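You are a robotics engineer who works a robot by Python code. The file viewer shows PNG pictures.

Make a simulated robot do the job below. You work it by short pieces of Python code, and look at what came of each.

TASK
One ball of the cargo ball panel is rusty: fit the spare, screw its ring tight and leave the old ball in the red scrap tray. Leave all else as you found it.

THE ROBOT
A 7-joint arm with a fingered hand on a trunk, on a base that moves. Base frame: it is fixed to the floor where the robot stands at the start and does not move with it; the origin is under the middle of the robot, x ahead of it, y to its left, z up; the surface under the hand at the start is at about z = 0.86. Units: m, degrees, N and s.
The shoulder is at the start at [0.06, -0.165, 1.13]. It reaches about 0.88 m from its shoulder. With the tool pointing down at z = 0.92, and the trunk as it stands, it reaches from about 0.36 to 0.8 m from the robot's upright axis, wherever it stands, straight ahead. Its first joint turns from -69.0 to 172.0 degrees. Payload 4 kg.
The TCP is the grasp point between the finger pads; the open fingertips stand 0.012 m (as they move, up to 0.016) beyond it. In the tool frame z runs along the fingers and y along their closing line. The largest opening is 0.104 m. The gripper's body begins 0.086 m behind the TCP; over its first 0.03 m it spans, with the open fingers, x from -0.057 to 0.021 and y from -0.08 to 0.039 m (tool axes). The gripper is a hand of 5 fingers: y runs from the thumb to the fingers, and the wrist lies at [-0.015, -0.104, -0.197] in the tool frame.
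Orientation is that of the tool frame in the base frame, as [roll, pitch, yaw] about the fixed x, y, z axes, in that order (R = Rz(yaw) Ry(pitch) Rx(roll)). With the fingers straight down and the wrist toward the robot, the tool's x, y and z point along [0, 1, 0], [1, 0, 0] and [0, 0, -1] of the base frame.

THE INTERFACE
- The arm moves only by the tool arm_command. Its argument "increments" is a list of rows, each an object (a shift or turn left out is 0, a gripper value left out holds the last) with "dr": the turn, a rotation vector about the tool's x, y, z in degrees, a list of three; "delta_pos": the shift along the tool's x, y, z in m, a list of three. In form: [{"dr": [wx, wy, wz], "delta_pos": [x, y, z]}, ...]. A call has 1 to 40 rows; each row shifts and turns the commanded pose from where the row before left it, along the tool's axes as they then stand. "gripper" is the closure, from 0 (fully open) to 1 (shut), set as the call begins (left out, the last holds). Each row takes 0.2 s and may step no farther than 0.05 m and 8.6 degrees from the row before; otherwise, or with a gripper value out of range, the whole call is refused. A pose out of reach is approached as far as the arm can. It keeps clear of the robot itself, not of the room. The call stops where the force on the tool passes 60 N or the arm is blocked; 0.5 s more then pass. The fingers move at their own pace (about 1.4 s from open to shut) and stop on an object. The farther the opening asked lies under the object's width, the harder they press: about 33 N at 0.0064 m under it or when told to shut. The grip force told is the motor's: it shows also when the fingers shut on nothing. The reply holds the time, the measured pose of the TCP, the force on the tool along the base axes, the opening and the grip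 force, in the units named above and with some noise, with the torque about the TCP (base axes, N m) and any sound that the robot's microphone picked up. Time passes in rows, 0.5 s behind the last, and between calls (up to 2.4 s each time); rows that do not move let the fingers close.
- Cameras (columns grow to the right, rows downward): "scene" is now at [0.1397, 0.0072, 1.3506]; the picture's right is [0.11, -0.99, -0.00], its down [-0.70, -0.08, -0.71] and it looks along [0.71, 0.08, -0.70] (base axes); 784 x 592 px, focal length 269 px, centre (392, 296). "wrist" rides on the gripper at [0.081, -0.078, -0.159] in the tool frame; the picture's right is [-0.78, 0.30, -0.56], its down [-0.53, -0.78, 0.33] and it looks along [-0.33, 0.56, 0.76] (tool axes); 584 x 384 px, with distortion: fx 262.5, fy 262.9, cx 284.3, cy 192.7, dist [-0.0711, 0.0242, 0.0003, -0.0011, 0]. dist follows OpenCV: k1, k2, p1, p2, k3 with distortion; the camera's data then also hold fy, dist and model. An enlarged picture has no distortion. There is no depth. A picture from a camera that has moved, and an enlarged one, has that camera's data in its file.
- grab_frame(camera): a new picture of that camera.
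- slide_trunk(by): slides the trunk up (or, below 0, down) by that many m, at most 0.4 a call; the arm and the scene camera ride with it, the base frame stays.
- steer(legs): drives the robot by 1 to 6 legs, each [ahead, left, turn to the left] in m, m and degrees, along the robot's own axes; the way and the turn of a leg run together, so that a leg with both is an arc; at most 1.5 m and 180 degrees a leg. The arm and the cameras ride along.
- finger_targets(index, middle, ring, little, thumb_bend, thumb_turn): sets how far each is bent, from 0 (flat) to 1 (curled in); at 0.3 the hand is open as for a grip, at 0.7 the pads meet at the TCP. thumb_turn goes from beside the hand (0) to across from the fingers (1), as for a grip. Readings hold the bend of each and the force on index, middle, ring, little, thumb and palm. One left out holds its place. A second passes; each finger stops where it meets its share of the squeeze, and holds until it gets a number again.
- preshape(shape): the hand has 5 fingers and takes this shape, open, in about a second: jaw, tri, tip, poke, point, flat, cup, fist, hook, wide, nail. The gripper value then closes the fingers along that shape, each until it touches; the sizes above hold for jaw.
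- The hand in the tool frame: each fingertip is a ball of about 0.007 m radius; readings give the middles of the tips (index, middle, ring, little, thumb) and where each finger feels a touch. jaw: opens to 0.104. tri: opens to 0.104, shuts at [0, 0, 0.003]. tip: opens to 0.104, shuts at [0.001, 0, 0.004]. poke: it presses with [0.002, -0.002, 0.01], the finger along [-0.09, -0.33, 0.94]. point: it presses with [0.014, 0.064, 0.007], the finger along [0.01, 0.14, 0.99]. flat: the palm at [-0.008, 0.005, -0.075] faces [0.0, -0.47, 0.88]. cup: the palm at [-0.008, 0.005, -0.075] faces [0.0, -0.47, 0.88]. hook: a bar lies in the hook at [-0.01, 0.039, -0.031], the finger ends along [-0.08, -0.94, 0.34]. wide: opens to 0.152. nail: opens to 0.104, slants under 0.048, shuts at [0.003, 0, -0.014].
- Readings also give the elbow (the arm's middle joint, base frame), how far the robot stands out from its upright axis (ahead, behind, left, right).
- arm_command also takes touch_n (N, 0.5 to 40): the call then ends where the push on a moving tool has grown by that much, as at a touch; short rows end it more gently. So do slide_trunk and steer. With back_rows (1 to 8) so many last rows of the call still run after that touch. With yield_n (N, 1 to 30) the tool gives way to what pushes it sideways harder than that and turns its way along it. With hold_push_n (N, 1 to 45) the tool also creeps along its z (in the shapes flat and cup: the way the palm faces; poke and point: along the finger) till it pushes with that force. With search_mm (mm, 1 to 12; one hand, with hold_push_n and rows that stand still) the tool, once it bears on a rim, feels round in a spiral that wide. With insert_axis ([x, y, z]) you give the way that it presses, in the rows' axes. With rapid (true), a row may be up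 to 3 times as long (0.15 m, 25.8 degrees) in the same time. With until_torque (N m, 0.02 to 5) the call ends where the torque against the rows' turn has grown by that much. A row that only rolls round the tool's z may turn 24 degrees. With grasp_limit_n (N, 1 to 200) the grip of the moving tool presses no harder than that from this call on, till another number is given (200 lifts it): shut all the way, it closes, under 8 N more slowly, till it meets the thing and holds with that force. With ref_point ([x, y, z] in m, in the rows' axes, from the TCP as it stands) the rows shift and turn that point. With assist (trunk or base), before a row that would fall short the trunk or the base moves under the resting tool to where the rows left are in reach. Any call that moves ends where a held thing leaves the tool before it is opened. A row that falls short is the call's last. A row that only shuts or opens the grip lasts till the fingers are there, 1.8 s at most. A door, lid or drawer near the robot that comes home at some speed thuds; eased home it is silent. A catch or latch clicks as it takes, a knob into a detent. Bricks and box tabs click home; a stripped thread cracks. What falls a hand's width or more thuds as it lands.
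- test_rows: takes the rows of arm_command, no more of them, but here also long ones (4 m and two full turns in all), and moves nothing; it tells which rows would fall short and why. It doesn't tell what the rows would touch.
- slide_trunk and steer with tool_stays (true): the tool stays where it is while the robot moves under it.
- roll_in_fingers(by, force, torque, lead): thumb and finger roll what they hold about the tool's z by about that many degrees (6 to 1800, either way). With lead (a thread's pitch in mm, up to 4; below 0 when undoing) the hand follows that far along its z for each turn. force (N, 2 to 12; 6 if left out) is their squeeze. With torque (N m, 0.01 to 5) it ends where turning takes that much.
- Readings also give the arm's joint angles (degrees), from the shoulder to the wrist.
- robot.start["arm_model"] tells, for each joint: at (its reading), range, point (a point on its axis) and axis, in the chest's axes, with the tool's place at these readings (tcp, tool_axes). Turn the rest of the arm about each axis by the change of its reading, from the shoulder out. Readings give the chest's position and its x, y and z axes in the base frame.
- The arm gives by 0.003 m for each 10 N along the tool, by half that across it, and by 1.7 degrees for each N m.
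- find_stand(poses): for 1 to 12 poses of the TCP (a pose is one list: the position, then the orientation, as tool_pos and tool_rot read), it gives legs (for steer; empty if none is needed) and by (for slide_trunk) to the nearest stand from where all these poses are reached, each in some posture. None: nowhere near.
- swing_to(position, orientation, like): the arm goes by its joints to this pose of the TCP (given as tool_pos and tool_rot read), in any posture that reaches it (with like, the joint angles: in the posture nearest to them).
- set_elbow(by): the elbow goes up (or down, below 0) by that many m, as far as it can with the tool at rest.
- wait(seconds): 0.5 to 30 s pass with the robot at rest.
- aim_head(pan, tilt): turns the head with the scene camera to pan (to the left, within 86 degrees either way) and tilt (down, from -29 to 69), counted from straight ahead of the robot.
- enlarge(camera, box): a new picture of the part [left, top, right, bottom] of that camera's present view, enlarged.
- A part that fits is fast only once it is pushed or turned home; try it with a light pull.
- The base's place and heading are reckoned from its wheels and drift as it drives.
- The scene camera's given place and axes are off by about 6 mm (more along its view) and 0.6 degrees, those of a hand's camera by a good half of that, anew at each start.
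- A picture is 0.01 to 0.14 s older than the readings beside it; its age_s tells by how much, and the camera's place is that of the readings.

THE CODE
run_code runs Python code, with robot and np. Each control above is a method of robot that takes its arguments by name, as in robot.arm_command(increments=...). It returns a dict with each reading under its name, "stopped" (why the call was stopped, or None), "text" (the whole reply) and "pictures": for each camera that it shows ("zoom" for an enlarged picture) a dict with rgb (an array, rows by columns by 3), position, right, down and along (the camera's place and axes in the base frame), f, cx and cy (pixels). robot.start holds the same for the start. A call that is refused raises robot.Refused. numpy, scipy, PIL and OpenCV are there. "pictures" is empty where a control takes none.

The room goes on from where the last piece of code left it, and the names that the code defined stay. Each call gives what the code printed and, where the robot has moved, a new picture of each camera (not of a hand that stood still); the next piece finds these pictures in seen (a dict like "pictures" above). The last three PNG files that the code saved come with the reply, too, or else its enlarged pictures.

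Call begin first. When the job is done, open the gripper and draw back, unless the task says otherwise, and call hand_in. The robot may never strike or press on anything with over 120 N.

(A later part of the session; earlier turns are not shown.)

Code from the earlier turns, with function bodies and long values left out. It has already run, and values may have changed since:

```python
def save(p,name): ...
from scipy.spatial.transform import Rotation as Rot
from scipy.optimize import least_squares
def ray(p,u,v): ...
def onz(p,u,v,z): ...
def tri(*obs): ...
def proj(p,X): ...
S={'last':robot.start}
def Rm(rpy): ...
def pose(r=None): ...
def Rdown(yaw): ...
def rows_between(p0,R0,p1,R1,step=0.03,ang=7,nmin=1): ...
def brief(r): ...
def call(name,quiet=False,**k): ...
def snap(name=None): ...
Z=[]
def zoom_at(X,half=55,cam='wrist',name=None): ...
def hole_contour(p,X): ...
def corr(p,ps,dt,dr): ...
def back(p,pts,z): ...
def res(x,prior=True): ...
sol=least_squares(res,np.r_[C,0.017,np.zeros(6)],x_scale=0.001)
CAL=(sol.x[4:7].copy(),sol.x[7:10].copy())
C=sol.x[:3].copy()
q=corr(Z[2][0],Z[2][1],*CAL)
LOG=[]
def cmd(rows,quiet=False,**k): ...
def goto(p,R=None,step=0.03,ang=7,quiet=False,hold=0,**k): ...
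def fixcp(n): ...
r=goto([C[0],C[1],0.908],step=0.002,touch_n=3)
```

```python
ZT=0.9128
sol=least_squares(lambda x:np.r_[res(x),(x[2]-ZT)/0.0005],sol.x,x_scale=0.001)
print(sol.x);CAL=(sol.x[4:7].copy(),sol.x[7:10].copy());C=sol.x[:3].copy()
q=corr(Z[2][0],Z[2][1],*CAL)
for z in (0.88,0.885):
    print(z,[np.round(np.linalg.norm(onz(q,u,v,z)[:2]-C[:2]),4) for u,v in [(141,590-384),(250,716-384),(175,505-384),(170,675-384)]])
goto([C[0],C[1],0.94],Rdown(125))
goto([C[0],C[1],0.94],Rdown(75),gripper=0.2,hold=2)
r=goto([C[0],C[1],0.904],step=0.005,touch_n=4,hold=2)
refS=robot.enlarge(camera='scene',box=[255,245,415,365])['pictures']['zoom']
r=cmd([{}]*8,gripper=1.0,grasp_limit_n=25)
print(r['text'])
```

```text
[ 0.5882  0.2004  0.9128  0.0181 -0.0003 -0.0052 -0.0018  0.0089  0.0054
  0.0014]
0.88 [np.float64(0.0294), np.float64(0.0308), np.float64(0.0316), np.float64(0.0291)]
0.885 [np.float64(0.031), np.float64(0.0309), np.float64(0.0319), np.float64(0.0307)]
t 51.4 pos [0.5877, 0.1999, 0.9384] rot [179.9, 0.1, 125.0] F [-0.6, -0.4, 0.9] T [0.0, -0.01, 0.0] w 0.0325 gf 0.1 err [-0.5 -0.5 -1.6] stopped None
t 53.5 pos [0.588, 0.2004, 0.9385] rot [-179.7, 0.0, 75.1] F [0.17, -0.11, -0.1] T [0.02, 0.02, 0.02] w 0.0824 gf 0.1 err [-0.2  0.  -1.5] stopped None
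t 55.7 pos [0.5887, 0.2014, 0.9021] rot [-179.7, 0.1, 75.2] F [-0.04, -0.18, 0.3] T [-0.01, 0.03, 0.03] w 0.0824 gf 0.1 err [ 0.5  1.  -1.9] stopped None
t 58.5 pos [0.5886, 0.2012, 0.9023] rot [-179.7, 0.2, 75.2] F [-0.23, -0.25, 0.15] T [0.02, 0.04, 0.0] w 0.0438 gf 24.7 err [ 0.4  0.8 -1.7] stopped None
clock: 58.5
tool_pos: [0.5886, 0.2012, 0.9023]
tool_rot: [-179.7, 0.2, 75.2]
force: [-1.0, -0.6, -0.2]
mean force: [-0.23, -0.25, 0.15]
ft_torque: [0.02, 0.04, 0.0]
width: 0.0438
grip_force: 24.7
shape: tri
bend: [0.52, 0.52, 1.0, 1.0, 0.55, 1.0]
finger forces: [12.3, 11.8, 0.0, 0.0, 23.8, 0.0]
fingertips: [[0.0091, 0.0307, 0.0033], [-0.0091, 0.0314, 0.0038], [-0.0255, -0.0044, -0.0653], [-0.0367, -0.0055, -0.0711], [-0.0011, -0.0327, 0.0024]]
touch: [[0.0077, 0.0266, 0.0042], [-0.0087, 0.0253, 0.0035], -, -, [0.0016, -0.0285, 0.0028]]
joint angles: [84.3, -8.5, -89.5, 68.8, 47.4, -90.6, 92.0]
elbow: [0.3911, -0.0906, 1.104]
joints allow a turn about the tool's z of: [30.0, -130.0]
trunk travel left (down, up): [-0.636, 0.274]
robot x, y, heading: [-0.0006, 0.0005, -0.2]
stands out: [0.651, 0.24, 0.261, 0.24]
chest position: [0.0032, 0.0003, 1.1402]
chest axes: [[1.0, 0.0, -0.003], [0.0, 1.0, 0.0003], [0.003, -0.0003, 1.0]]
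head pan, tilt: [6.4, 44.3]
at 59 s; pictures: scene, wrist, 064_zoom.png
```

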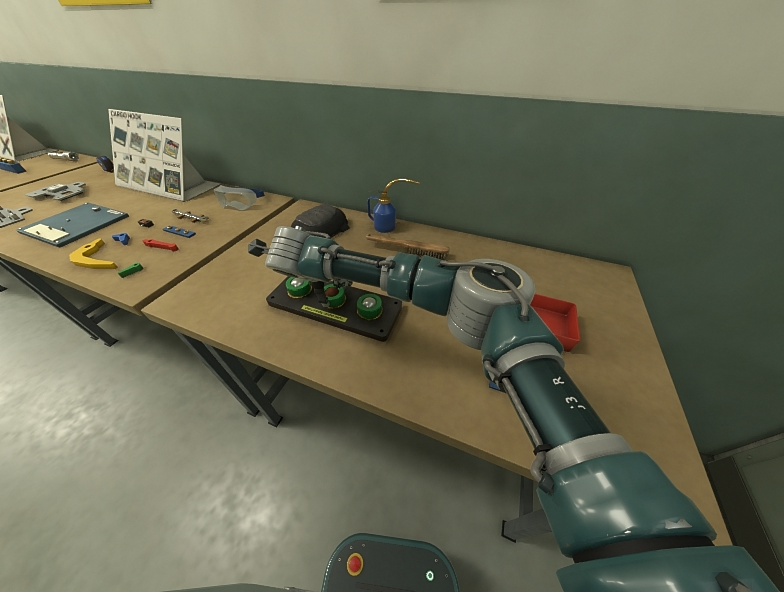

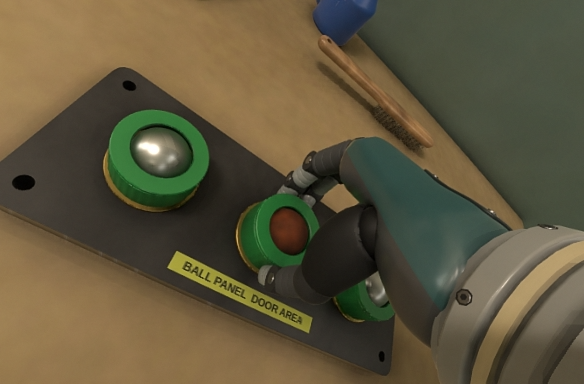

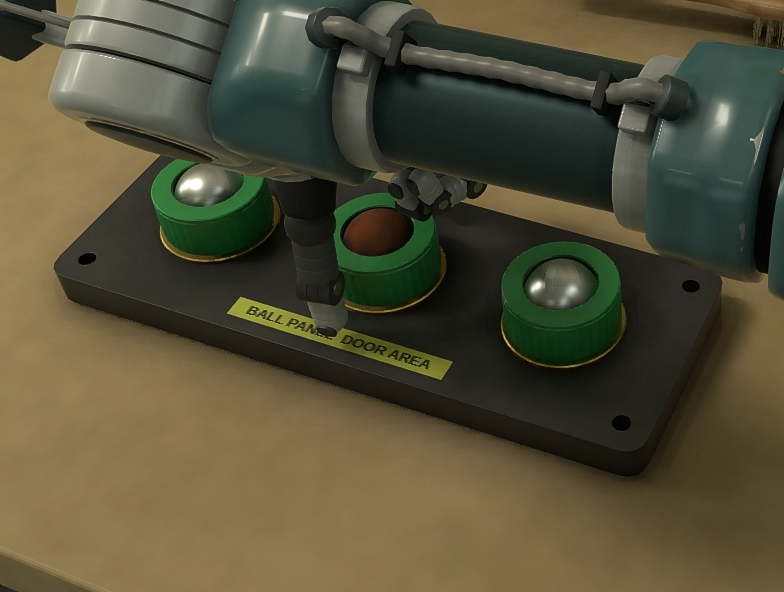

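```python
for i in range(5):
    r=cmd([{'dr':[0,0,-1.5]}]*3+[{}],until_torque=0.8)
    print(r['finger forces'],r['fingertips'][0],r['fingertips'][4],r.get('sound'))
    if r['stopped']:break
z=robot.enlarge(camera='scene',box=[255,245,415,365])
```

```text
t 59.4 pos [0.5885, 0.1989, 0.9021] rot [-179.9, -0.1, 79.1] F [-1.1, -2.9, 0.4] T [0.0, 0.06, -0.14] w 0.0438 gf 24.4 err [ 0.3 -1.5 -1.9] stopped None
[12.8, 11.8, 0.1, 0.1, 23.8, 0.1] [0.0091, 0.0307, 0.0033] [0.002, -0.0329, 0.0024] None
t 60.3 pos [0.5896, 0.1991, 0.903] rot [-179.6, 0.1, 83.3] F [-0.3, -1.4, 0.2] T [-0.02, 0.02, -0.34] w 0.0431 gf 25.2 err [ 1.4 -1.3 -1. ] stopped None
[13.5, 12.2, 0.0, 0.1, 23.7, 0.0] [0.0084, 0.031, 0.004] [0.0041, -0.0328, 0.0032] None
t 61.4 pos [0.5901, 0.2002, 0.9014] rot [-179.7, 0.1, 87.8] F [1.8, -1.5, 0.1] T [0.04, -0.08, -0.33] w 0.0431 gf 25.3 err [ 1.9 -0.2 -2.6] stopped None
[12.1, 14.3, 0.0, 0.0, 23.0, 0.1] [0.0084, 0.031, 0.004] [0.0001, -0.0327, 0.0029] None
t 62.2 pos [0.5896, 0.2009, 0.902] rot [179.9, -0.2, 92.6] F [2.7, 0.7, -0.3] T [0.03, -0.05, -0.19] w 0.043 gf 24.4 err [ 1.4  0.5 -2. ] stopped None
[12.3, 14.4, 0.0, 0.1, 22.2, 0.1] [0.0092, 0.0305, 0.0039] [-0.0031, -0.0321, 0.0033] None
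t 63.1 pos [0.5881, 0.2009, 0.9023] rot [-179.9, 0.1, 97.3] F [0.4, 1.6, -0.3] T [0.03, -0.04, -0.14] w 0.043 gf 25.3 err [-0.1  0.5 -1.7] stopped None
[12.5, 13.1, 0.1, 0.0, 23.1, 0.0] [0.0092, 0.0305, 0.0039] [-0.0025, -0.0332, 0.0026] None
at 63 s; pictures: scene, wrist, 072_zoom.png
```

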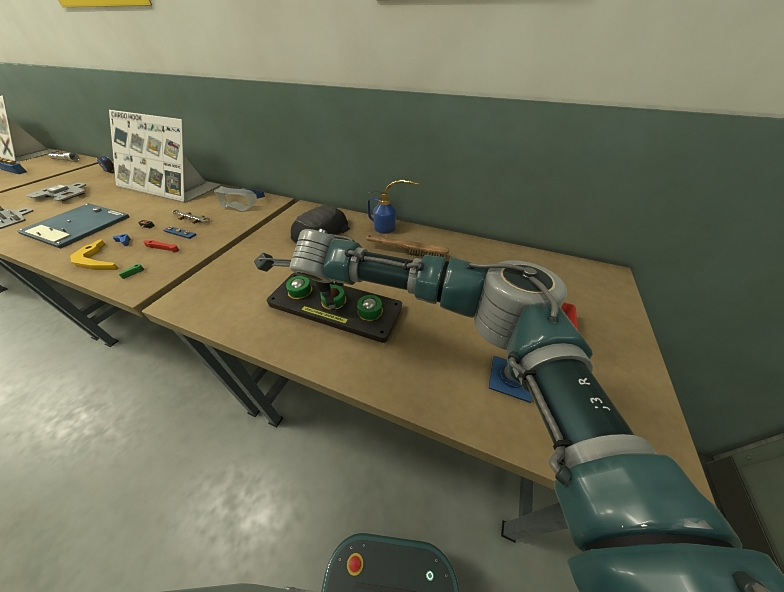

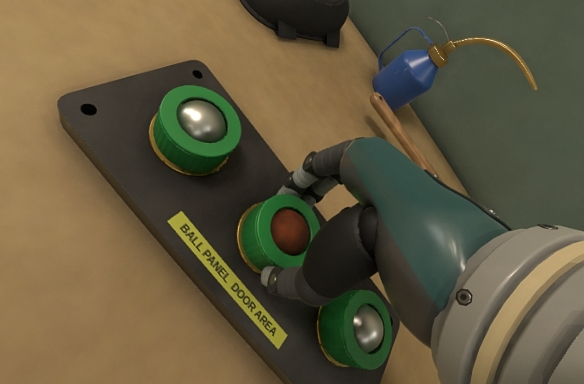

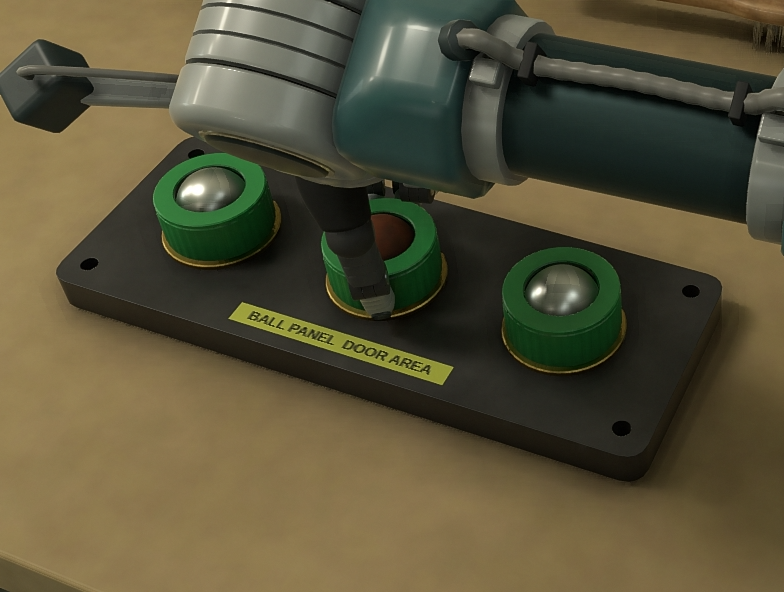

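```python
for i in range(3):
    r=cmd([{'dr':[0,0,-5],'delta_pos':[0,0,-0.00004]}]*6+[{}]*2,until_torque=0.6)
    print(r['finger forces'],r['fingertips'][0],r['fingertips'][4],r.get('sound'))
    if r['stopped']:break
z=zoom_at(C)
```

```text
t 64.8 pos [0.5886, 0.2004, 0.9024] rot [179.9, 0.2, 127.4] F [0.09, 1.62, -0.22] T [0.02, -0.05, -0.02] w 0.043 gf 25.1 err [ 0.4  0.  -1.8] stopped None
[12.9, 12.0, 0.0, 0.1, 22.9, 0.0] [0.0095, 0.0312, 0.0042] [-0.0011, -0.0327, 0.0035] None
t 66.5 pos [0.5886, 0.2005, 0.9025] rot [179.8, 0.1, 157.5] F [2.71, 3.37, 0.77] T [-0.01, -0.03, -0.04] w 0.0434 gf 24.9 err [ 0.4  0.1 -2. ] stopped None
[14.4, 13.2, 0.1, 0.1, 21.9, 0.0] [0.008, 0.0312, 0.004] [-0.0001, -0.0325, 0.0025] None
t 68.2 pos [0.5886, 0.2009, 0.9026] rot [-179.9, -0.1, -172.4] F [2.75, 2.3, 1.13] T [0.03, 0.03, -0.03] w 0.0434 gf 25.1 err [ 0.4  0.5 -2.1] stopped None
[13.3, 13.3, 0.1, 0.1, 23.1, 0.0] [0.008, 0.0312, 0.004] [-0.0009, -0.0328, 0.0025] None
at 68 s; pictures: scene, wrist, 078_zoom.png
```

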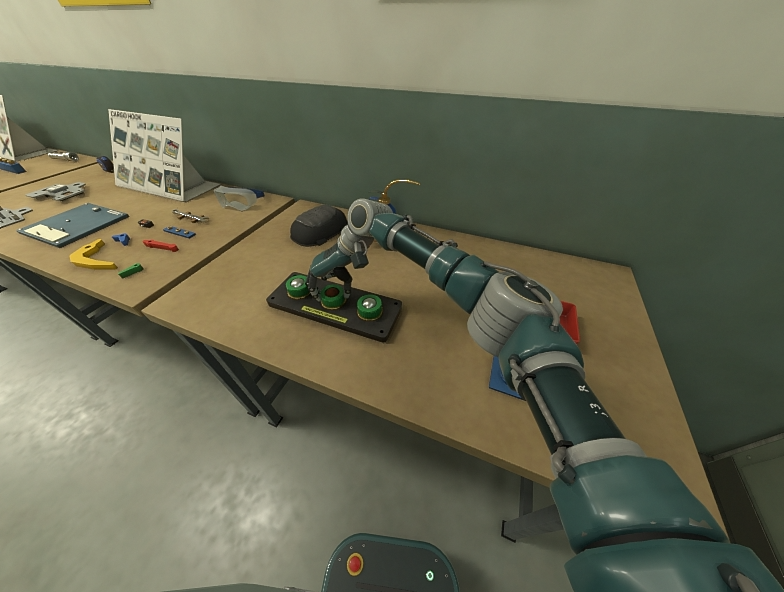

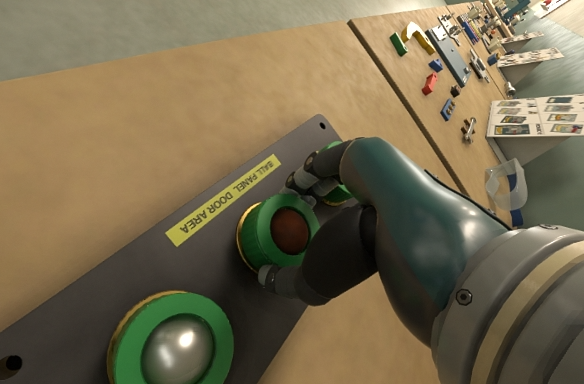

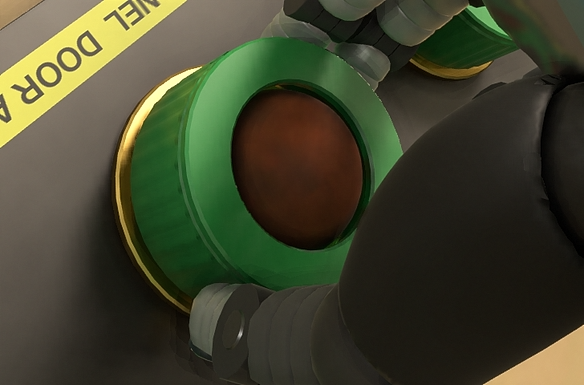

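```python
TOT=112.5
def pulltest(d=0.002):
    r=cmd([{'delta_pos':[0,0,-d/2]}]*2+[{}]*4)
    f=r['mean force'][2]
    if f<-2: cmd([{'delta_pos':[0,0,d]}]+[{}]*2,quiet=True)
    return f
def regrip(yaw,z,lim=20):
    cmd([{}]*4,gripper=0.25,quiet=True)
    goto([C[0],C[1],z],Rdown(yaw),ang=8,hold=3,quiet=True)
    return cmd([{}]*7,gripper=1.0,grasp_limit_n=lim)
def stroke(deg,lead=0.003,tq=0.5,per=5):
    n=int(round(abs(deg)/per));a=deg/n
    return cmd([{'dr':[0,0,-a],'delta_pos':[0,0,-lead*a/360]}]*n+[{}]*3,until_torque=tq)
fixcp(3)
f=pulltest();print('pull',f)
if f<-2:
    regrip(70,0.9035)
    stroke(120);TOT+=120
    f=pulltest();print('pull',f,TOT)
z=zoom_at(C)
```

```text
t 69.5 pos [0.5884, 0.2009, 0.9028] rot [-179.8, -0.1, -172.4] F [2.38, 1.97, -2.52] T [0.03, 0.03, 0.0] w 0.043 gf 25.2 err [-0.2  0.3 -1.9] stopped None
pull -2.52
t 78.5 pos [0.5884, 0.1999, 0.9047] rot [-179.8, -0.1, 70.1] F [0.37, -0.26, 0.06] T [0.0, 0.0, 0.04] w 0.0453 gf 20.3 err [ 0.2 -0.5  1.2] stopped None
t 84.0 pos [0.5912, 0.2017, 0.9031] rot [179.7, -0.2, -169.6] F [3.41, 1.28, 1.34] T [-0.08, -0.02, -0.05] w 0.0448 gf 19.4 err [ 3.   1.3 -1.4] stopped None
t 85.3 pos [0.5912, 0.2018, 0.9034] rot [179.8, -0.2, -169.6] F [3.16, 1.4, -2.95] T [-0.08, -0.04, -0.03] w 0.0448 gf 20.1 err [ 3.   1.4 -3.1] stopped None
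pull -2.95 232.5
at 86 s; pictures: scene, wrist, 089_zoom.png
```

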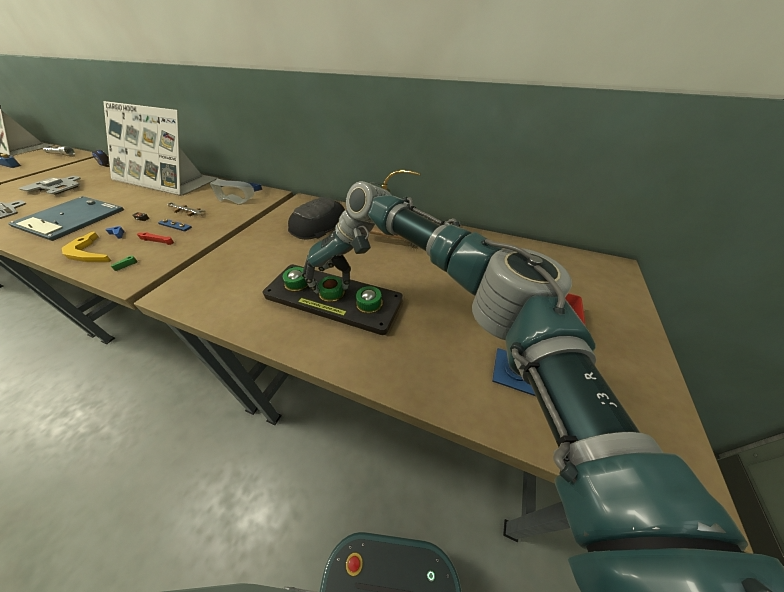

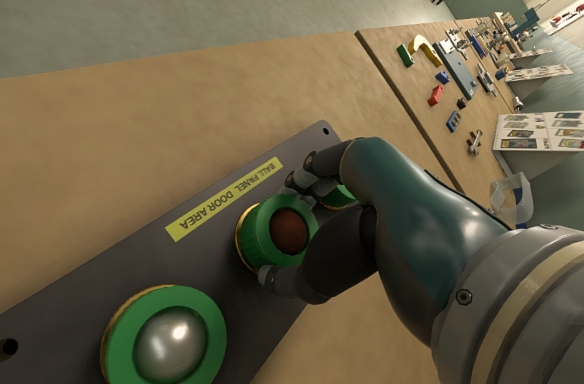

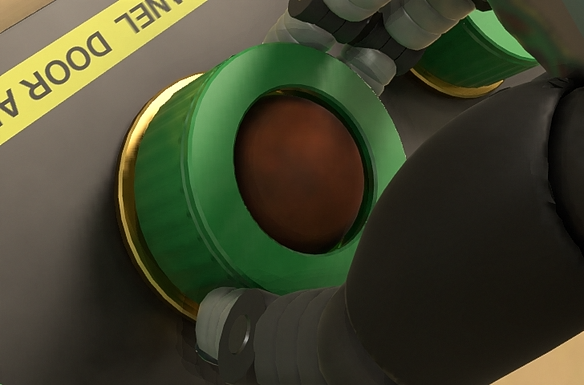

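```python
for k in range(2):
    regrip(70,0.9035+0.003*(TOT-112)/360)
    r=stroke(120)
    if r['stopped']:break
    TOT+=120
    f=pulltest(0.0025);print('pull',f,TOT, r['text'] if 'sound' in r['text'] else '')
    if f>-2:break
z=zoom_at(C)
z=zoom_at(C,cam='scene')
```

```text
t 94.7 pos [0.5896, 0.2009, 0.9047] rot [-179.7, 0.0, 70.2] F [0.93, -0.2, 0.06] T [-0.01, -0.01, 0.05] w 0.0453 gf 19.8 err [1.4 0.5 0.2] stopped None
t 100.2 pos [0.5898, 0.2022, 0.9049] rot [179.7, -0.1, -169.8] F [3.55, 2.47, 0.62] T [0.01, -0.02, -0.03] w 0.0444 gf 20.3 err [ 1.6  1.8 -0.6] stopped None
t 101.5 pos [0.5896, 0.2023, 0.9052] rot [179.8, -0.2, -169.8] F [3.0, 2.15, -2.56] T [-0.02, -0.03, 0.07] w 0.044 gf 19.8 err [ 1.4  1.9 -2.8] stopped None
pull -2.56 352.5 
t 110.5 pos [0.5885, 0.2003, 0.9037] rot [-179.7, 0.1, 70.2] F [0.43, -0.53, -0.16] T [-0.02, 0.02, 0.0] w 0.045 gf 20.1 err [ 0.3 -0.1 -1.8] stopped None
t 116.1 pos [0.5892, 0.2018, 0.905] rot [179.7, -0.1, -169.6] F [2.69, 1.63, 0.49] T [-0.11, -0.01, -0.03] w 0.045 gf 19.9 err [ 1.   1.4 -1.5] stopped None
t 117.4 pos [0.5893, 0.2018, 0.9054] rot [179.8, -0.1, -169.5] F [2.55, 3.63, -2.99] T [-0.06, -0.04, -0.03] w 0.0448 gf 19.7 err [ 1.1  1.4 -3.6] stopped None
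pull -2.99 472.5
at 118 s; pictures: scene, wrist, 104_zoom.png, 106_zoom.png
```

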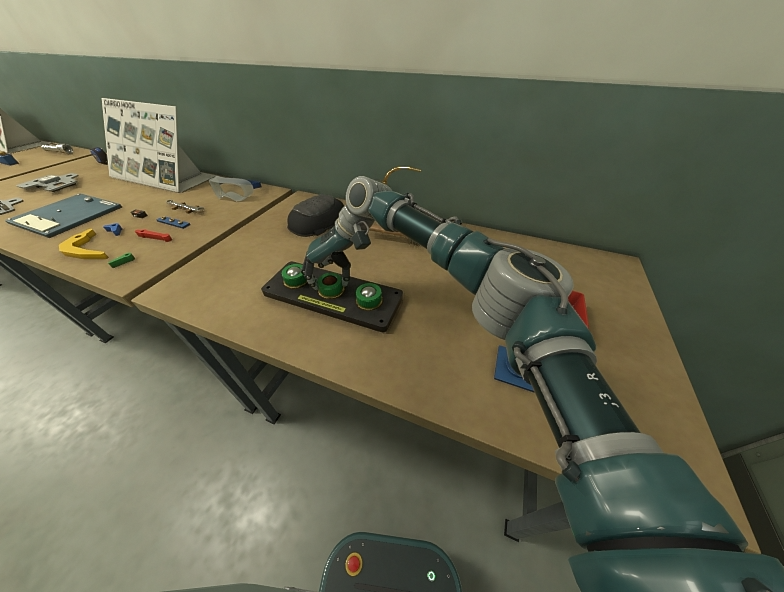

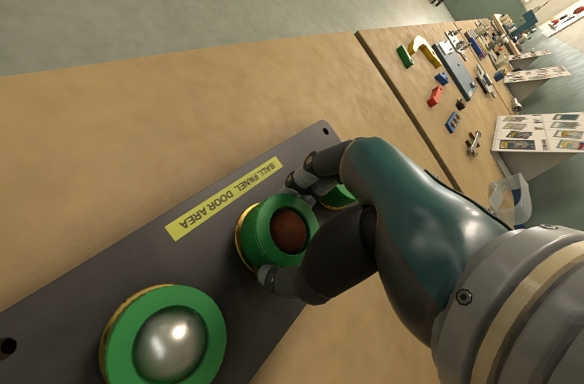

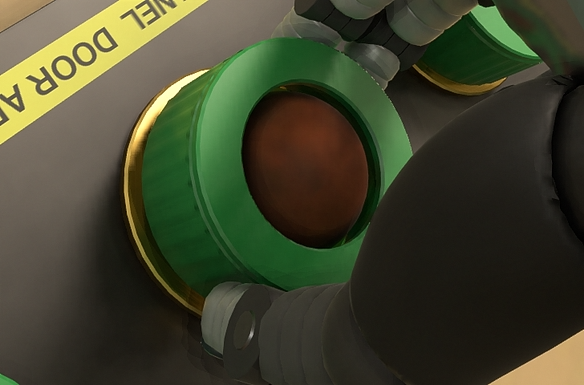

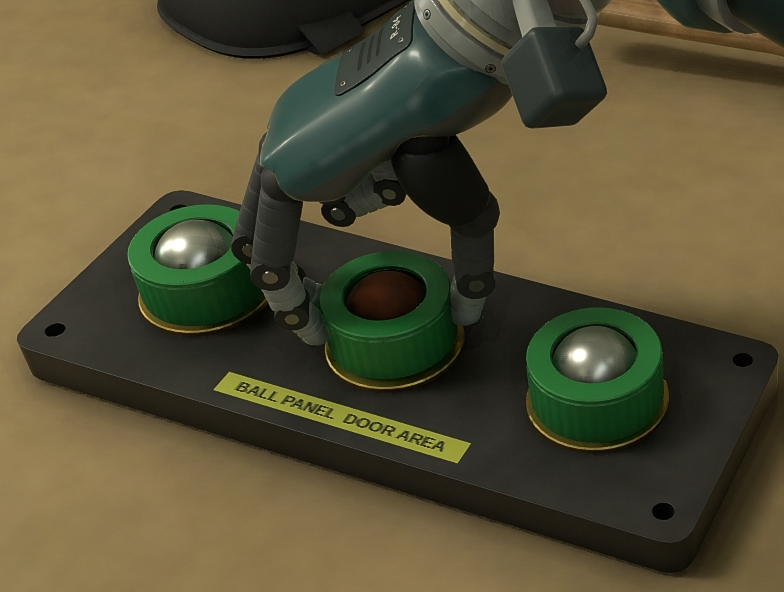

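```python
def regrip(yaw,z,lim=20):
    r=cmd([{}]*4,gripper=0.28,quiet=True);print('open',r['finger forces'],r['mean force'],r['width'])
    goto([C[0],C[1],z],Rdown(yaw),ang=8,hold=3,quiet=True)
    return cmd([{}]*7,gripper=1.0,grasp_limit_n=lim)
for k in range(2):
    regrip(65,0.9045+0.003*(TOT-112)/360)
    r=stroke(120)
    if r['stopped']:break
    TOT+=120
    f=pulltest(0.0025);print('pull',f,TOT, r['text'] if 'sound' in r['text'] else '')
    if f>-1.5:break
z=zoom_at(C)
z=zoom_at(C,cam='scene')
```

```text
open [0.1, 0.0, 0.1, 0.0, 0.0, 0.0] [0.92, 0.61, -0.22] 0.0762
t 127.3 pos [0.5884, 0.1998, 0.9045] rot [-179.8, 0.0, 65.1] F [0.38, -0.39, 0.02] T [-0.01, 0.02, 0.0] w 0.0459 gf 19.9 err [ 0.2 -0.6 -3. ] stopped None
t 132.8 pos [0.5907, 0.2014, 0.9053] rot [180.0, 0.1, -174.6] F [2.78, 1.14, 0.16] T [-0.02, -0.03, -0.03] w 0.0452 gf 19.7 err [ 2.5  1.  -3.2] stopped None
t 134.1 pos [0.5911, 0.2016, 0.9056] rot [-179.9, 0.1, -174.6] F [3.86, 0.95, -2.64] T [-0.01, -0.02, -0.07] w 0.0451 gf 20.0 err [ 2.9  1.2 -5.4] stopped None
pull -2.64 592.5 
open [0.0, 0.0, 0.0, 0.0, 0.0, 0.1] [0.75, 0.31, -0.27] 0.075
t 143.9 pos [0.5882, 0.2005, 0.9053] rot [-179.8, 0.4, 65.4] F [0.51, 0.12, -0.02] T [-0.01, 0.02, 0.02] w 0.0457 gf 19.9 err [ 0.   0.1 -3.2] stopped None
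t 149.4 pos [0.5897, 0.2, 0.9057] rot [179.8, -0.1, -174.9] F [2.99, 1.05, -0.04] T [-0.01, -0.01, -0.04] w 0.0455 gf 20.5 err [ 1.5 -0.4 -3.8] stopped None
t 150.7 pos [0.5897, 0.2, 0.9058] rot [179.8, -0.1, -174.9] F [3.14, 1.06, -1.86] T [0.02, -0.03, -0.05] w 0.0455 gf 20.2 err [ 1.5 -0.4 -6.2] stopped None
pull -1.86 712.5
at 151 s; pictures: scene, wrist, 120_zoom.png, 122_zoom.png
```

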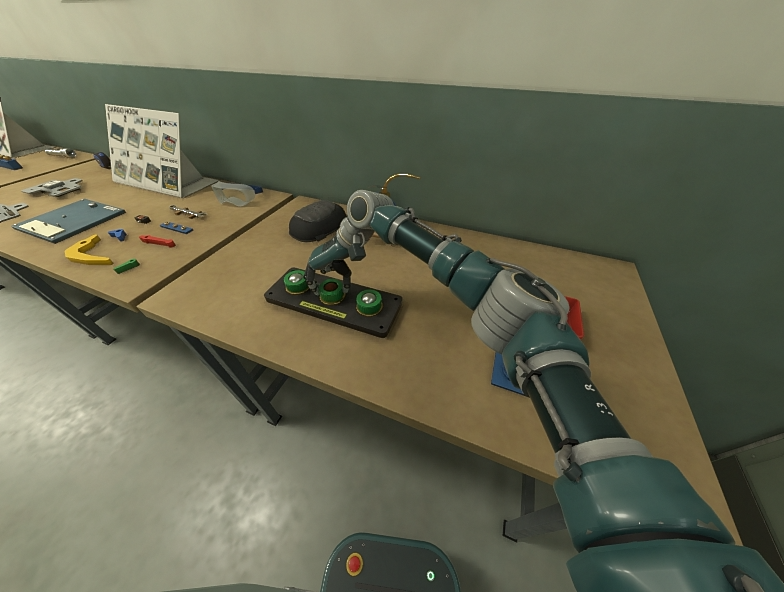

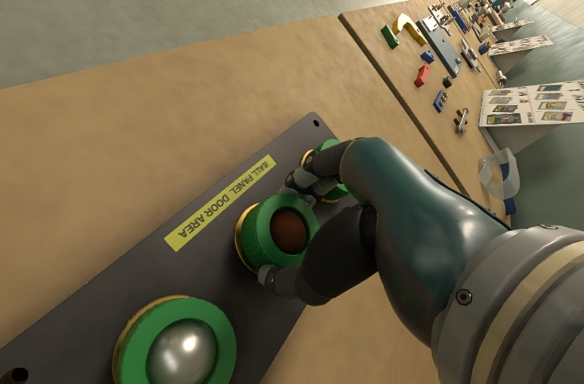

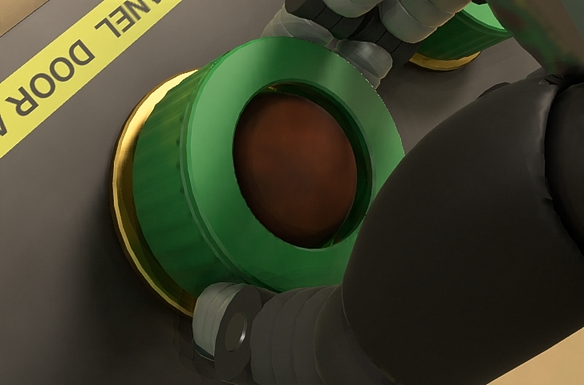

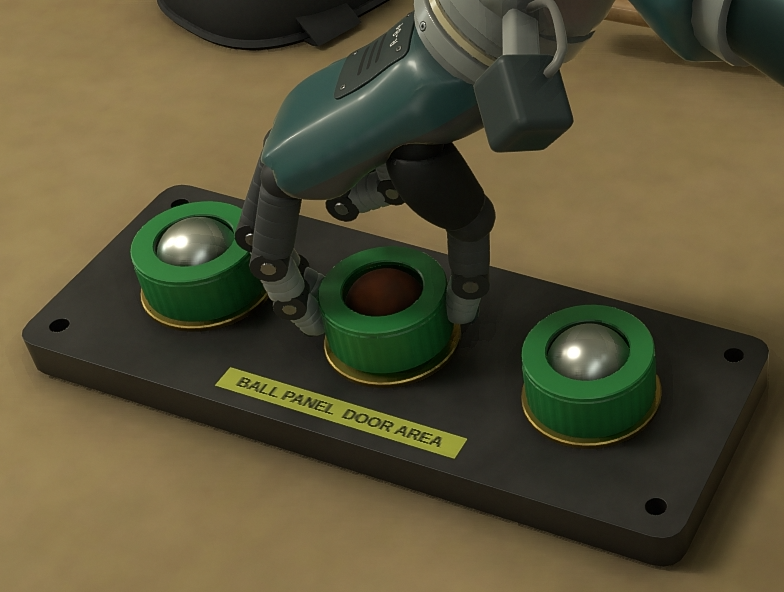

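```python
for i in range(6):
    r=cmd([{'delta_pos':[0,0,-0.001]}]+[{}]*3)
    if r['mean force'][2]<-6.5:break
z=zoom_at(C)
z=zoom_at(C,cam='scene')
```

```text
t 151.6 pos [0.5897, 0.2, 0.906] rot [179.9, -0.1, -174.9] F [2.91, 0.78, -3.09] T [-0.01, -0.01, -0.07] w 0.0455 gf 20.1 err [ 1.5 -0.4 -7. ] stopped None
t 152.5 pos [0.5897, 0.2, 0.9061] rot [179.9, -0.2, -174.9] F [3.01, 1.19, -5.3] T [-0.01, -0.03, -0.03] w 0.0452 gf 20.2 err [ 1.5 -0.4 -7.9] stopped None
t 153.4 pos [0.5899, 0.2009, 0.9061] rot [179.9, -0.2, -174.9] F [2.77, 1.2, -6.96] T [0.01, -0.02, 0.0] w 0.0451 gf 19.8 err [ 1.7  0.5 -8.9] stopped None
at 153 s; pictures: scene, wrist, 128_zoom.png, 130_zoom.png
```

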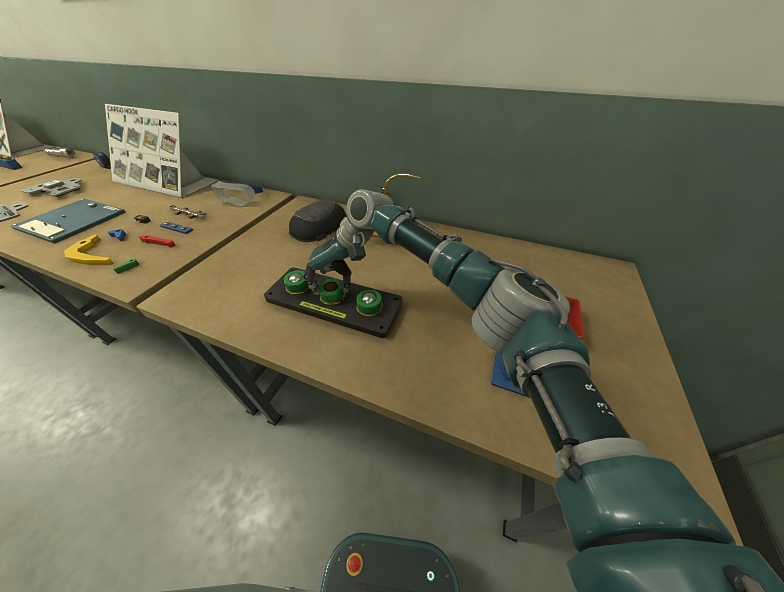

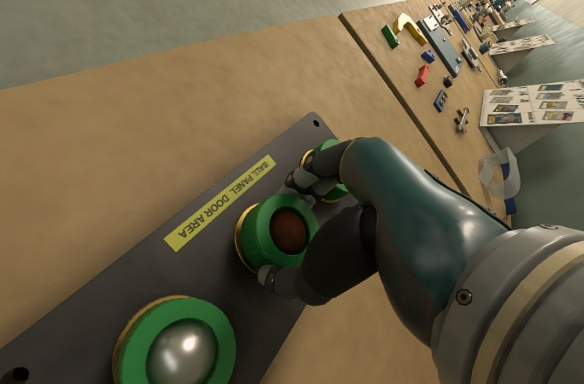

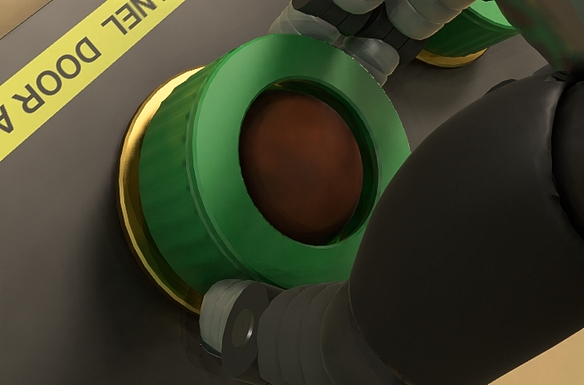

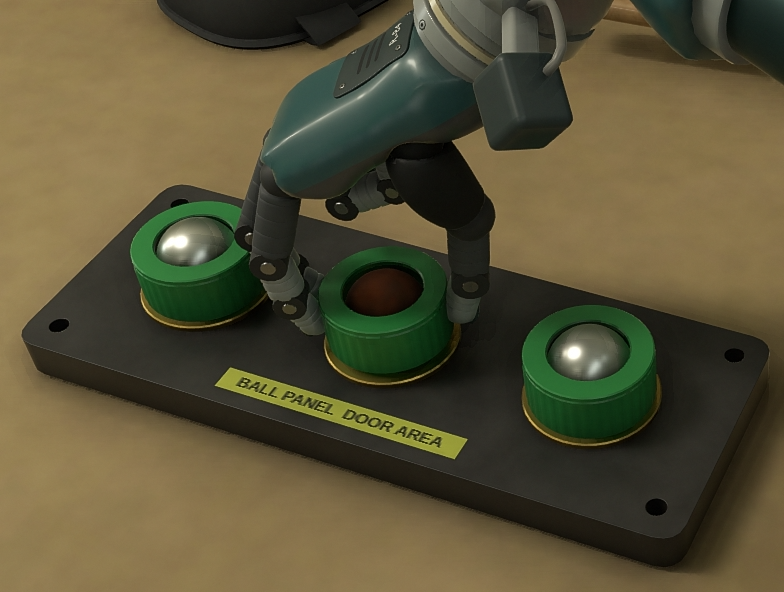

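```python
cmd([{'delta_pos':[0,0,0.002]}]*2+[{}]*2)
def regrip(yaw,z,lim=20):
    r=cmd([{}]*4,gripper=0.28,quiet=True)
    goto([C[0],C[1],z],Rdown(yaw),ang=8,hold=3,quiet=True)
    e=LOG[-1][0]
    if abs(e[2])>0.001:
        S['cp']=(S['cp'][0]+np.array([0,0,e[2]]),S['cp'][1]);goto([C[0],C[1],z],hold=2,quiet=True)
    return cmd([{}]*7,gripper=1.0,grasp_limit_n=lim)
def pulltest(d=0.003):
    r=cmd([{'delta_pos':[0,0,-d/2]}]*2+[{}]*4)
    f=r['mean force'][2]
    if f<-1.5: cmd([{'delta_pos':[0,0,d*0.8]}]+[{}]*2,quiet=True)
    return f
for k in range(2):
    regrip(65,0.9065+0.0007*k)
    r=stroke(120)
    if r['stopped']:break
    TOT+=120
    f=pulltest();print('pull',f,TOT, r['text'] if 'sound' in r['text'] else '')
    if f>-1.5:break
z=zoom_at(C)
z=zoom_at(C,cam='scene')
```

```text
t 154.3 pos [0.5896, 0.201, 0.9056] rot [179.8, -0.1, -174.9] F [3.12, 1.21, -1.07] T [-0.07, -0.02, -0.01] w 0.045 gf 20.0 err [ 1.4  0.6 -5.4] stopped None
t 163.3 pos [0.5876, 0.2017, 0.9073] rot [-179.6, -0.1, 65.2] F [-0.14, -0.28, 0.16] T [0.03, 0.02, 0.06] w 0.0461 gf 20.4 err [-0.6  1.3  0.8] stopped None
t 168.8 pos [0.5886, 0.2, 0.9073] rot [180.0, -0.2, -174.9] F [2.19, 1.09, 1.29] T [-0.05, -0.05, -0.05] w 0.0456 gf 19.9 err [ 0.4 -0.4 -0.2] stopped None
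t 170.1 pos [0.5887, 0.2005, 0.9079] rot [-179.9, -0.3, -174.8] F [1.0, 0.6, -5.42] T [-0.06, 0.0, 0.02] w 0.0453 gf 19.8 err [ 0.5  0.1 -2.6] stopped None
pull -5.42 832.5 
t 179.5 pos [0.5895, 0.1995, 0.9067] rot [-179.9, 0.3, 65.2] F [0.66, -0.49, 0.02] T [0.02, 0.0, 0.01] w 0.0456 gf 20.0 err [ 1.3 -0.9 -0.5] stopped None
t 185.0 pos [0.5903, 0.2017, 0.9063] rot [179.9, 0.2, -174.8] F [3.03, 1.24, 0.58] T [-0.01, -0.04, -0.03] w 0.0449 gf 20.2 err [ 2.1  1.3 -1.9] stopped None
t 186.3 pos [0.5903, 0.2017, 0.9066] rot [179.9, 0.2, -174.8] F [2.5, 1.15, -2.39] T [0.0, -0.04, -0.06] w 0.045 gf 19.7 err [ 2.1  1.3 -4.6] stopped None
pull -2.39 952.5
at 187 s; pictures: scene, wrist, 147_zoom.png, 149_zoom.png
```

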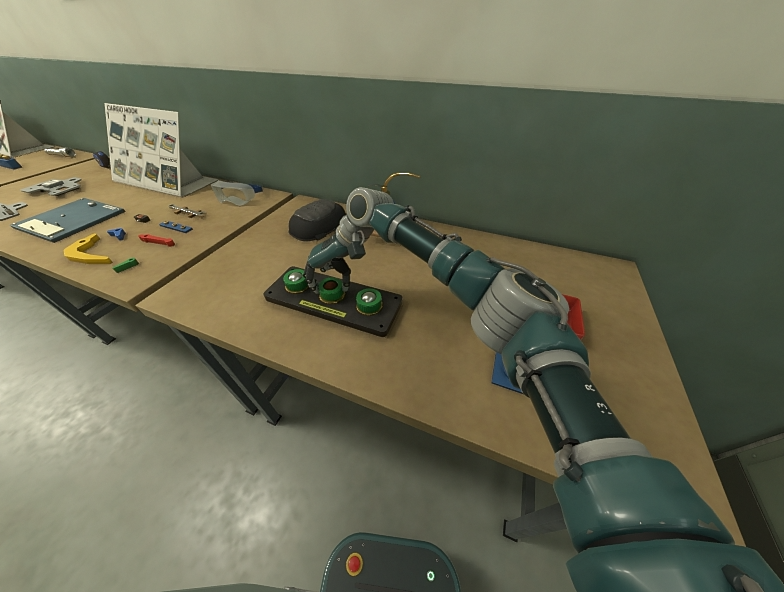

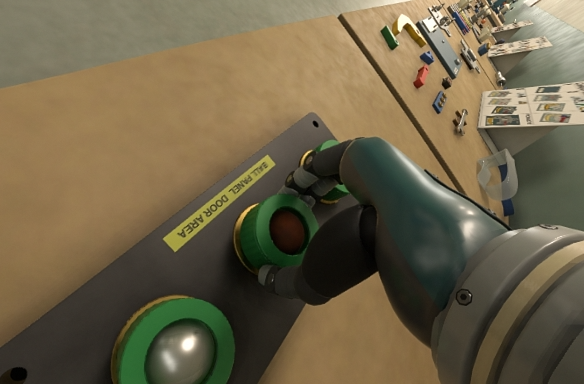

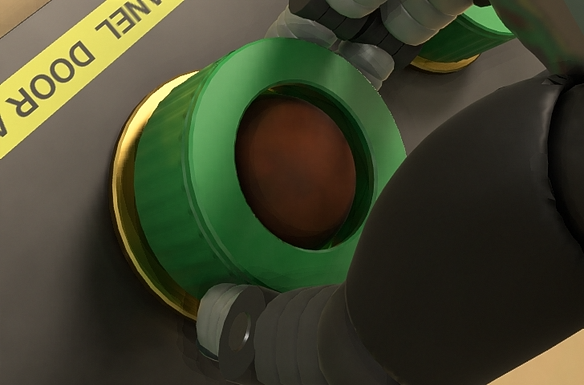

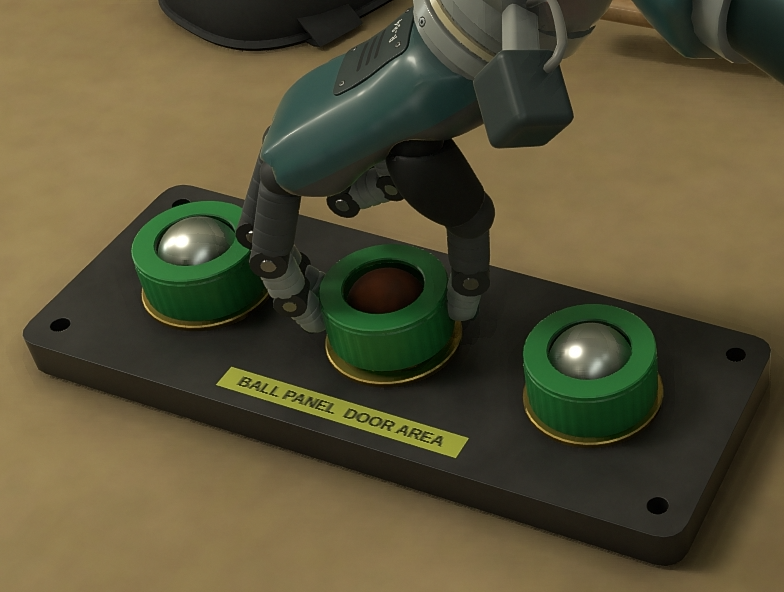

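```python
def pulltest():
    z0=S['last']['tool_pos'][2];n=0
    for i in range(7):
        r=cmd([{'delta_pos':[0,0,-0.0015]}]+[{}]*3,quiet=True);n+=1
        f=r['mean force'][2];dz=r['tool_pos'][2]-z0
        if f<-4.5 or dz>0.004:break
    print('pull',f,'rise',round(dz,4),'n',n)
    if f<-4.5:
        cmd([{'delta_pos':[0,0,0.0015*n*0.7]}]+[{}]*2,quiet=True);return False
    return True
free=pulltest()
for k in range(3):
    if free:break
    regrip(65,0.908+0.0007*k)
    r=stroke(120)
    if r['stopped']:break
    TOT+=120
    free=pulltest();print(TOT,free, r['text'] if 'sound' in r['text'] else '')
z=zoom_at(C)
z=zoom_at(C,cam='scene')
```

```text
pull -6.23 rise 0.0011 n 3
t 199.5 pos [0.5883, 0.2, 0.9072] rot [-179.7, 0.2, 65.2] F [-0.37, -0.32, 0.19] T [0.01, 0.02, -0.04] w 0.0458 gf 19.9 err [ 0.1 -0.4 -0.8] stopped None
t 205.2 pos [0.5906, 0.2015, 0.9072] rot [179.7, 0.2, -174.9] F [4.87, 1.52, 0.82] T [-0.09, 0.02, 0.01] w 0.0457 gf 20.0 err [ 2.4  1.1 -1.8] stopped None
pull -5.71 rise 0.0007 n 3
1072.5 False 
t 218.1 pos [0.5892, 0.1999, 0.9084] rot [179.9, 0.0, 65.0] F [0.15, -0.49, -0.04] T [-0.02, -0.01, 0.0] w 0.0449 gf 20.0 err [ 1.  -0.5 -0.3] stopped None
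t 223.6 pos [0.5899, 0.2021, 0.9085] rot [179.6, 0.1, -174.9] F [2.54, 2.13, 0.38] T [0.04, -0.02, -0.01] w 0.0444 gf 20.1 err [ 1.7  1.7 -1.2] stopped None
pull -6.32 rise 0.0005 n 3
1192.5 False 
t 236.6 pos [0.5889, 0.2013, 0.9107] rot [-180.0, 0.1, 65.2] F [0.4, -0.54, 0.0] T [0.01, -0.02, 0.03] w 0.0451 gf 20.0 err [0.7 0.9 1.3] stopped None
t 242.2 pos [0.5888, 0.2018, 0.9112] rot [179.8, -0.1, -174.9] F [1.13, 1.22, 0.28] T [0.04, -0.04, 0.01] w 0.0441 gf 19.1 err [0.6 1.4 0.8] stopped None
pull -0.53 rise 0.005 n 4
1312.5 True
at 246 s; pictures: scene, wrist, 182_zoom.png, 184_zoom.png
```

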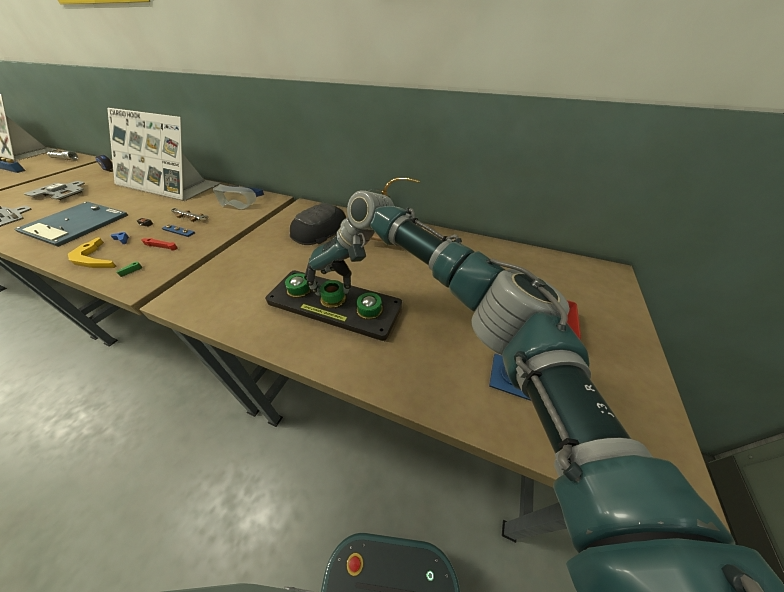

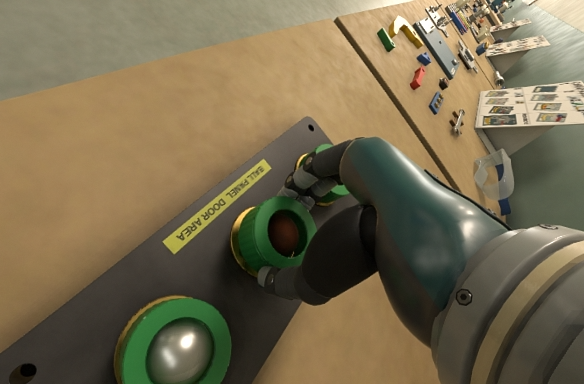

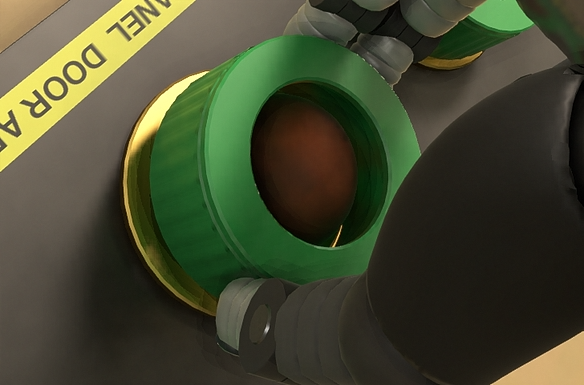

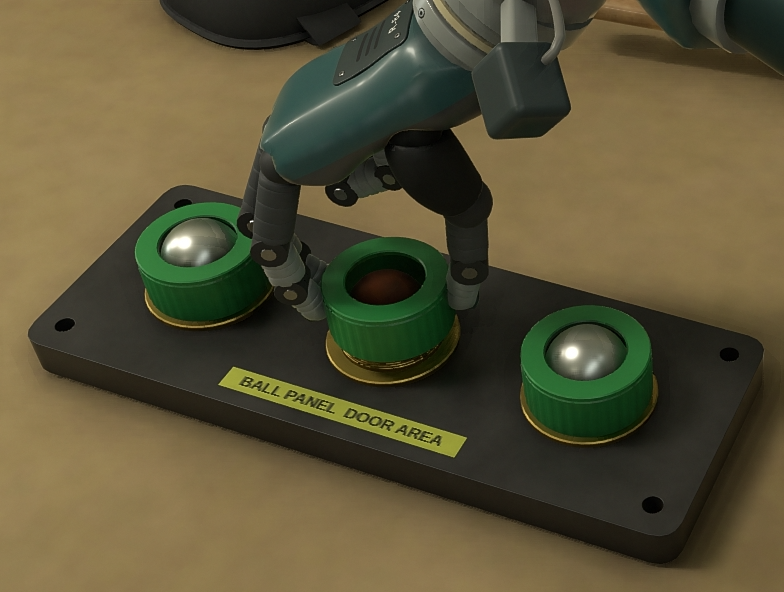

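```python
print(S['last']['text'])
GRIP_OFF=dict(tcp=np.array([0.5888,0.2018,0.9112]),yaw=185)
p,R=S['cp']
r=goto(p+[0,0,0.02],step=0.002,hold=2)
r=goto(p+[0,0,0.06],step=0.008,hold=2)
z=zoom_at(C+[0,0,0.02],half=80)
z=zoom_at(C+[0,0,0.01],cam='scene',half=50)
```

```text
clock: 245.8
tool_pos: [0.5893, 0.2003, 0.9162]
tool_rot: [179.8, -0.1, -175.0]
force: [-0.7, 0.6, -0.2]
mean force: [0.15, 0.2, -0.53]
ft_torque: [-0.03, -0.04, 0.02]
width: 0.044
grip_force: 20.0
shape: tri
bend: [0.52, 0.53, 1.0, 1.0, 0.55, 1.0]
finger forces: [9.3, 11.0, 0.0, 0.0, 18.7, 0.0]
fingertips: [[0.0079, 0.0295, 0.0037], [-0.0092, 0.0294, 0.0043], [-0.0257, -0.0038, -0.066], [-0.0362, -0.0061, -0.0697], [-0.0002, -0.034, 0.0031]]
touch: [[0.0074, 0.0259, 0.0039], [-0.0064, 0.0249, 0.0041], -, -, [0.0004, -0.0295, 0.0034]]
joint angles: [80.5, -0.9, -74.8, 52.8, 99.3, -69.4, -46.9]
elbow: [0.3958, -0.1402, 1.085]
joints allow a turn about the tool's z of: [140.0, -20.0]
trunk travel left (down, up): [-0.634, 0.276]
robot x, y, heading: [-0.0006, 0.0005, -0.2]
stands out: [0.667, 0.24, 0.266, 0.24]
chest position: [0.0037, -0.001, 1.1361]
chest axes: [[1.0, -0.0001, -0.0035], [0.0001, 1.0, 0.0005], [0.0035, -0.0005, 1.0]]
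head pan, tilt: [6.4, 44.3]
t 248.5 pos [0.5886, 0.2009, 0.9369] rot [179.8, -0.1, -174.9] F [-0.13, -0.2, -0.99] T [0.01, -0.01, 0.0] w 0.0441 gf 19.5 err [0.4 0.5 0.5] stopped None
t 250.3 pos [0.5892, 0.2008, 0.9765] rot [179.8, -0.1, -175.0] F [-0.32, -0.35, -0.09] T [-0.02, 0.0, -0.02] w 0.0441 gf 20.1 err [1.  0.4 0.1] stopped None
at 250 s; pictures: scene, wrist, 189_zoom.png, 191_zoom.png
```

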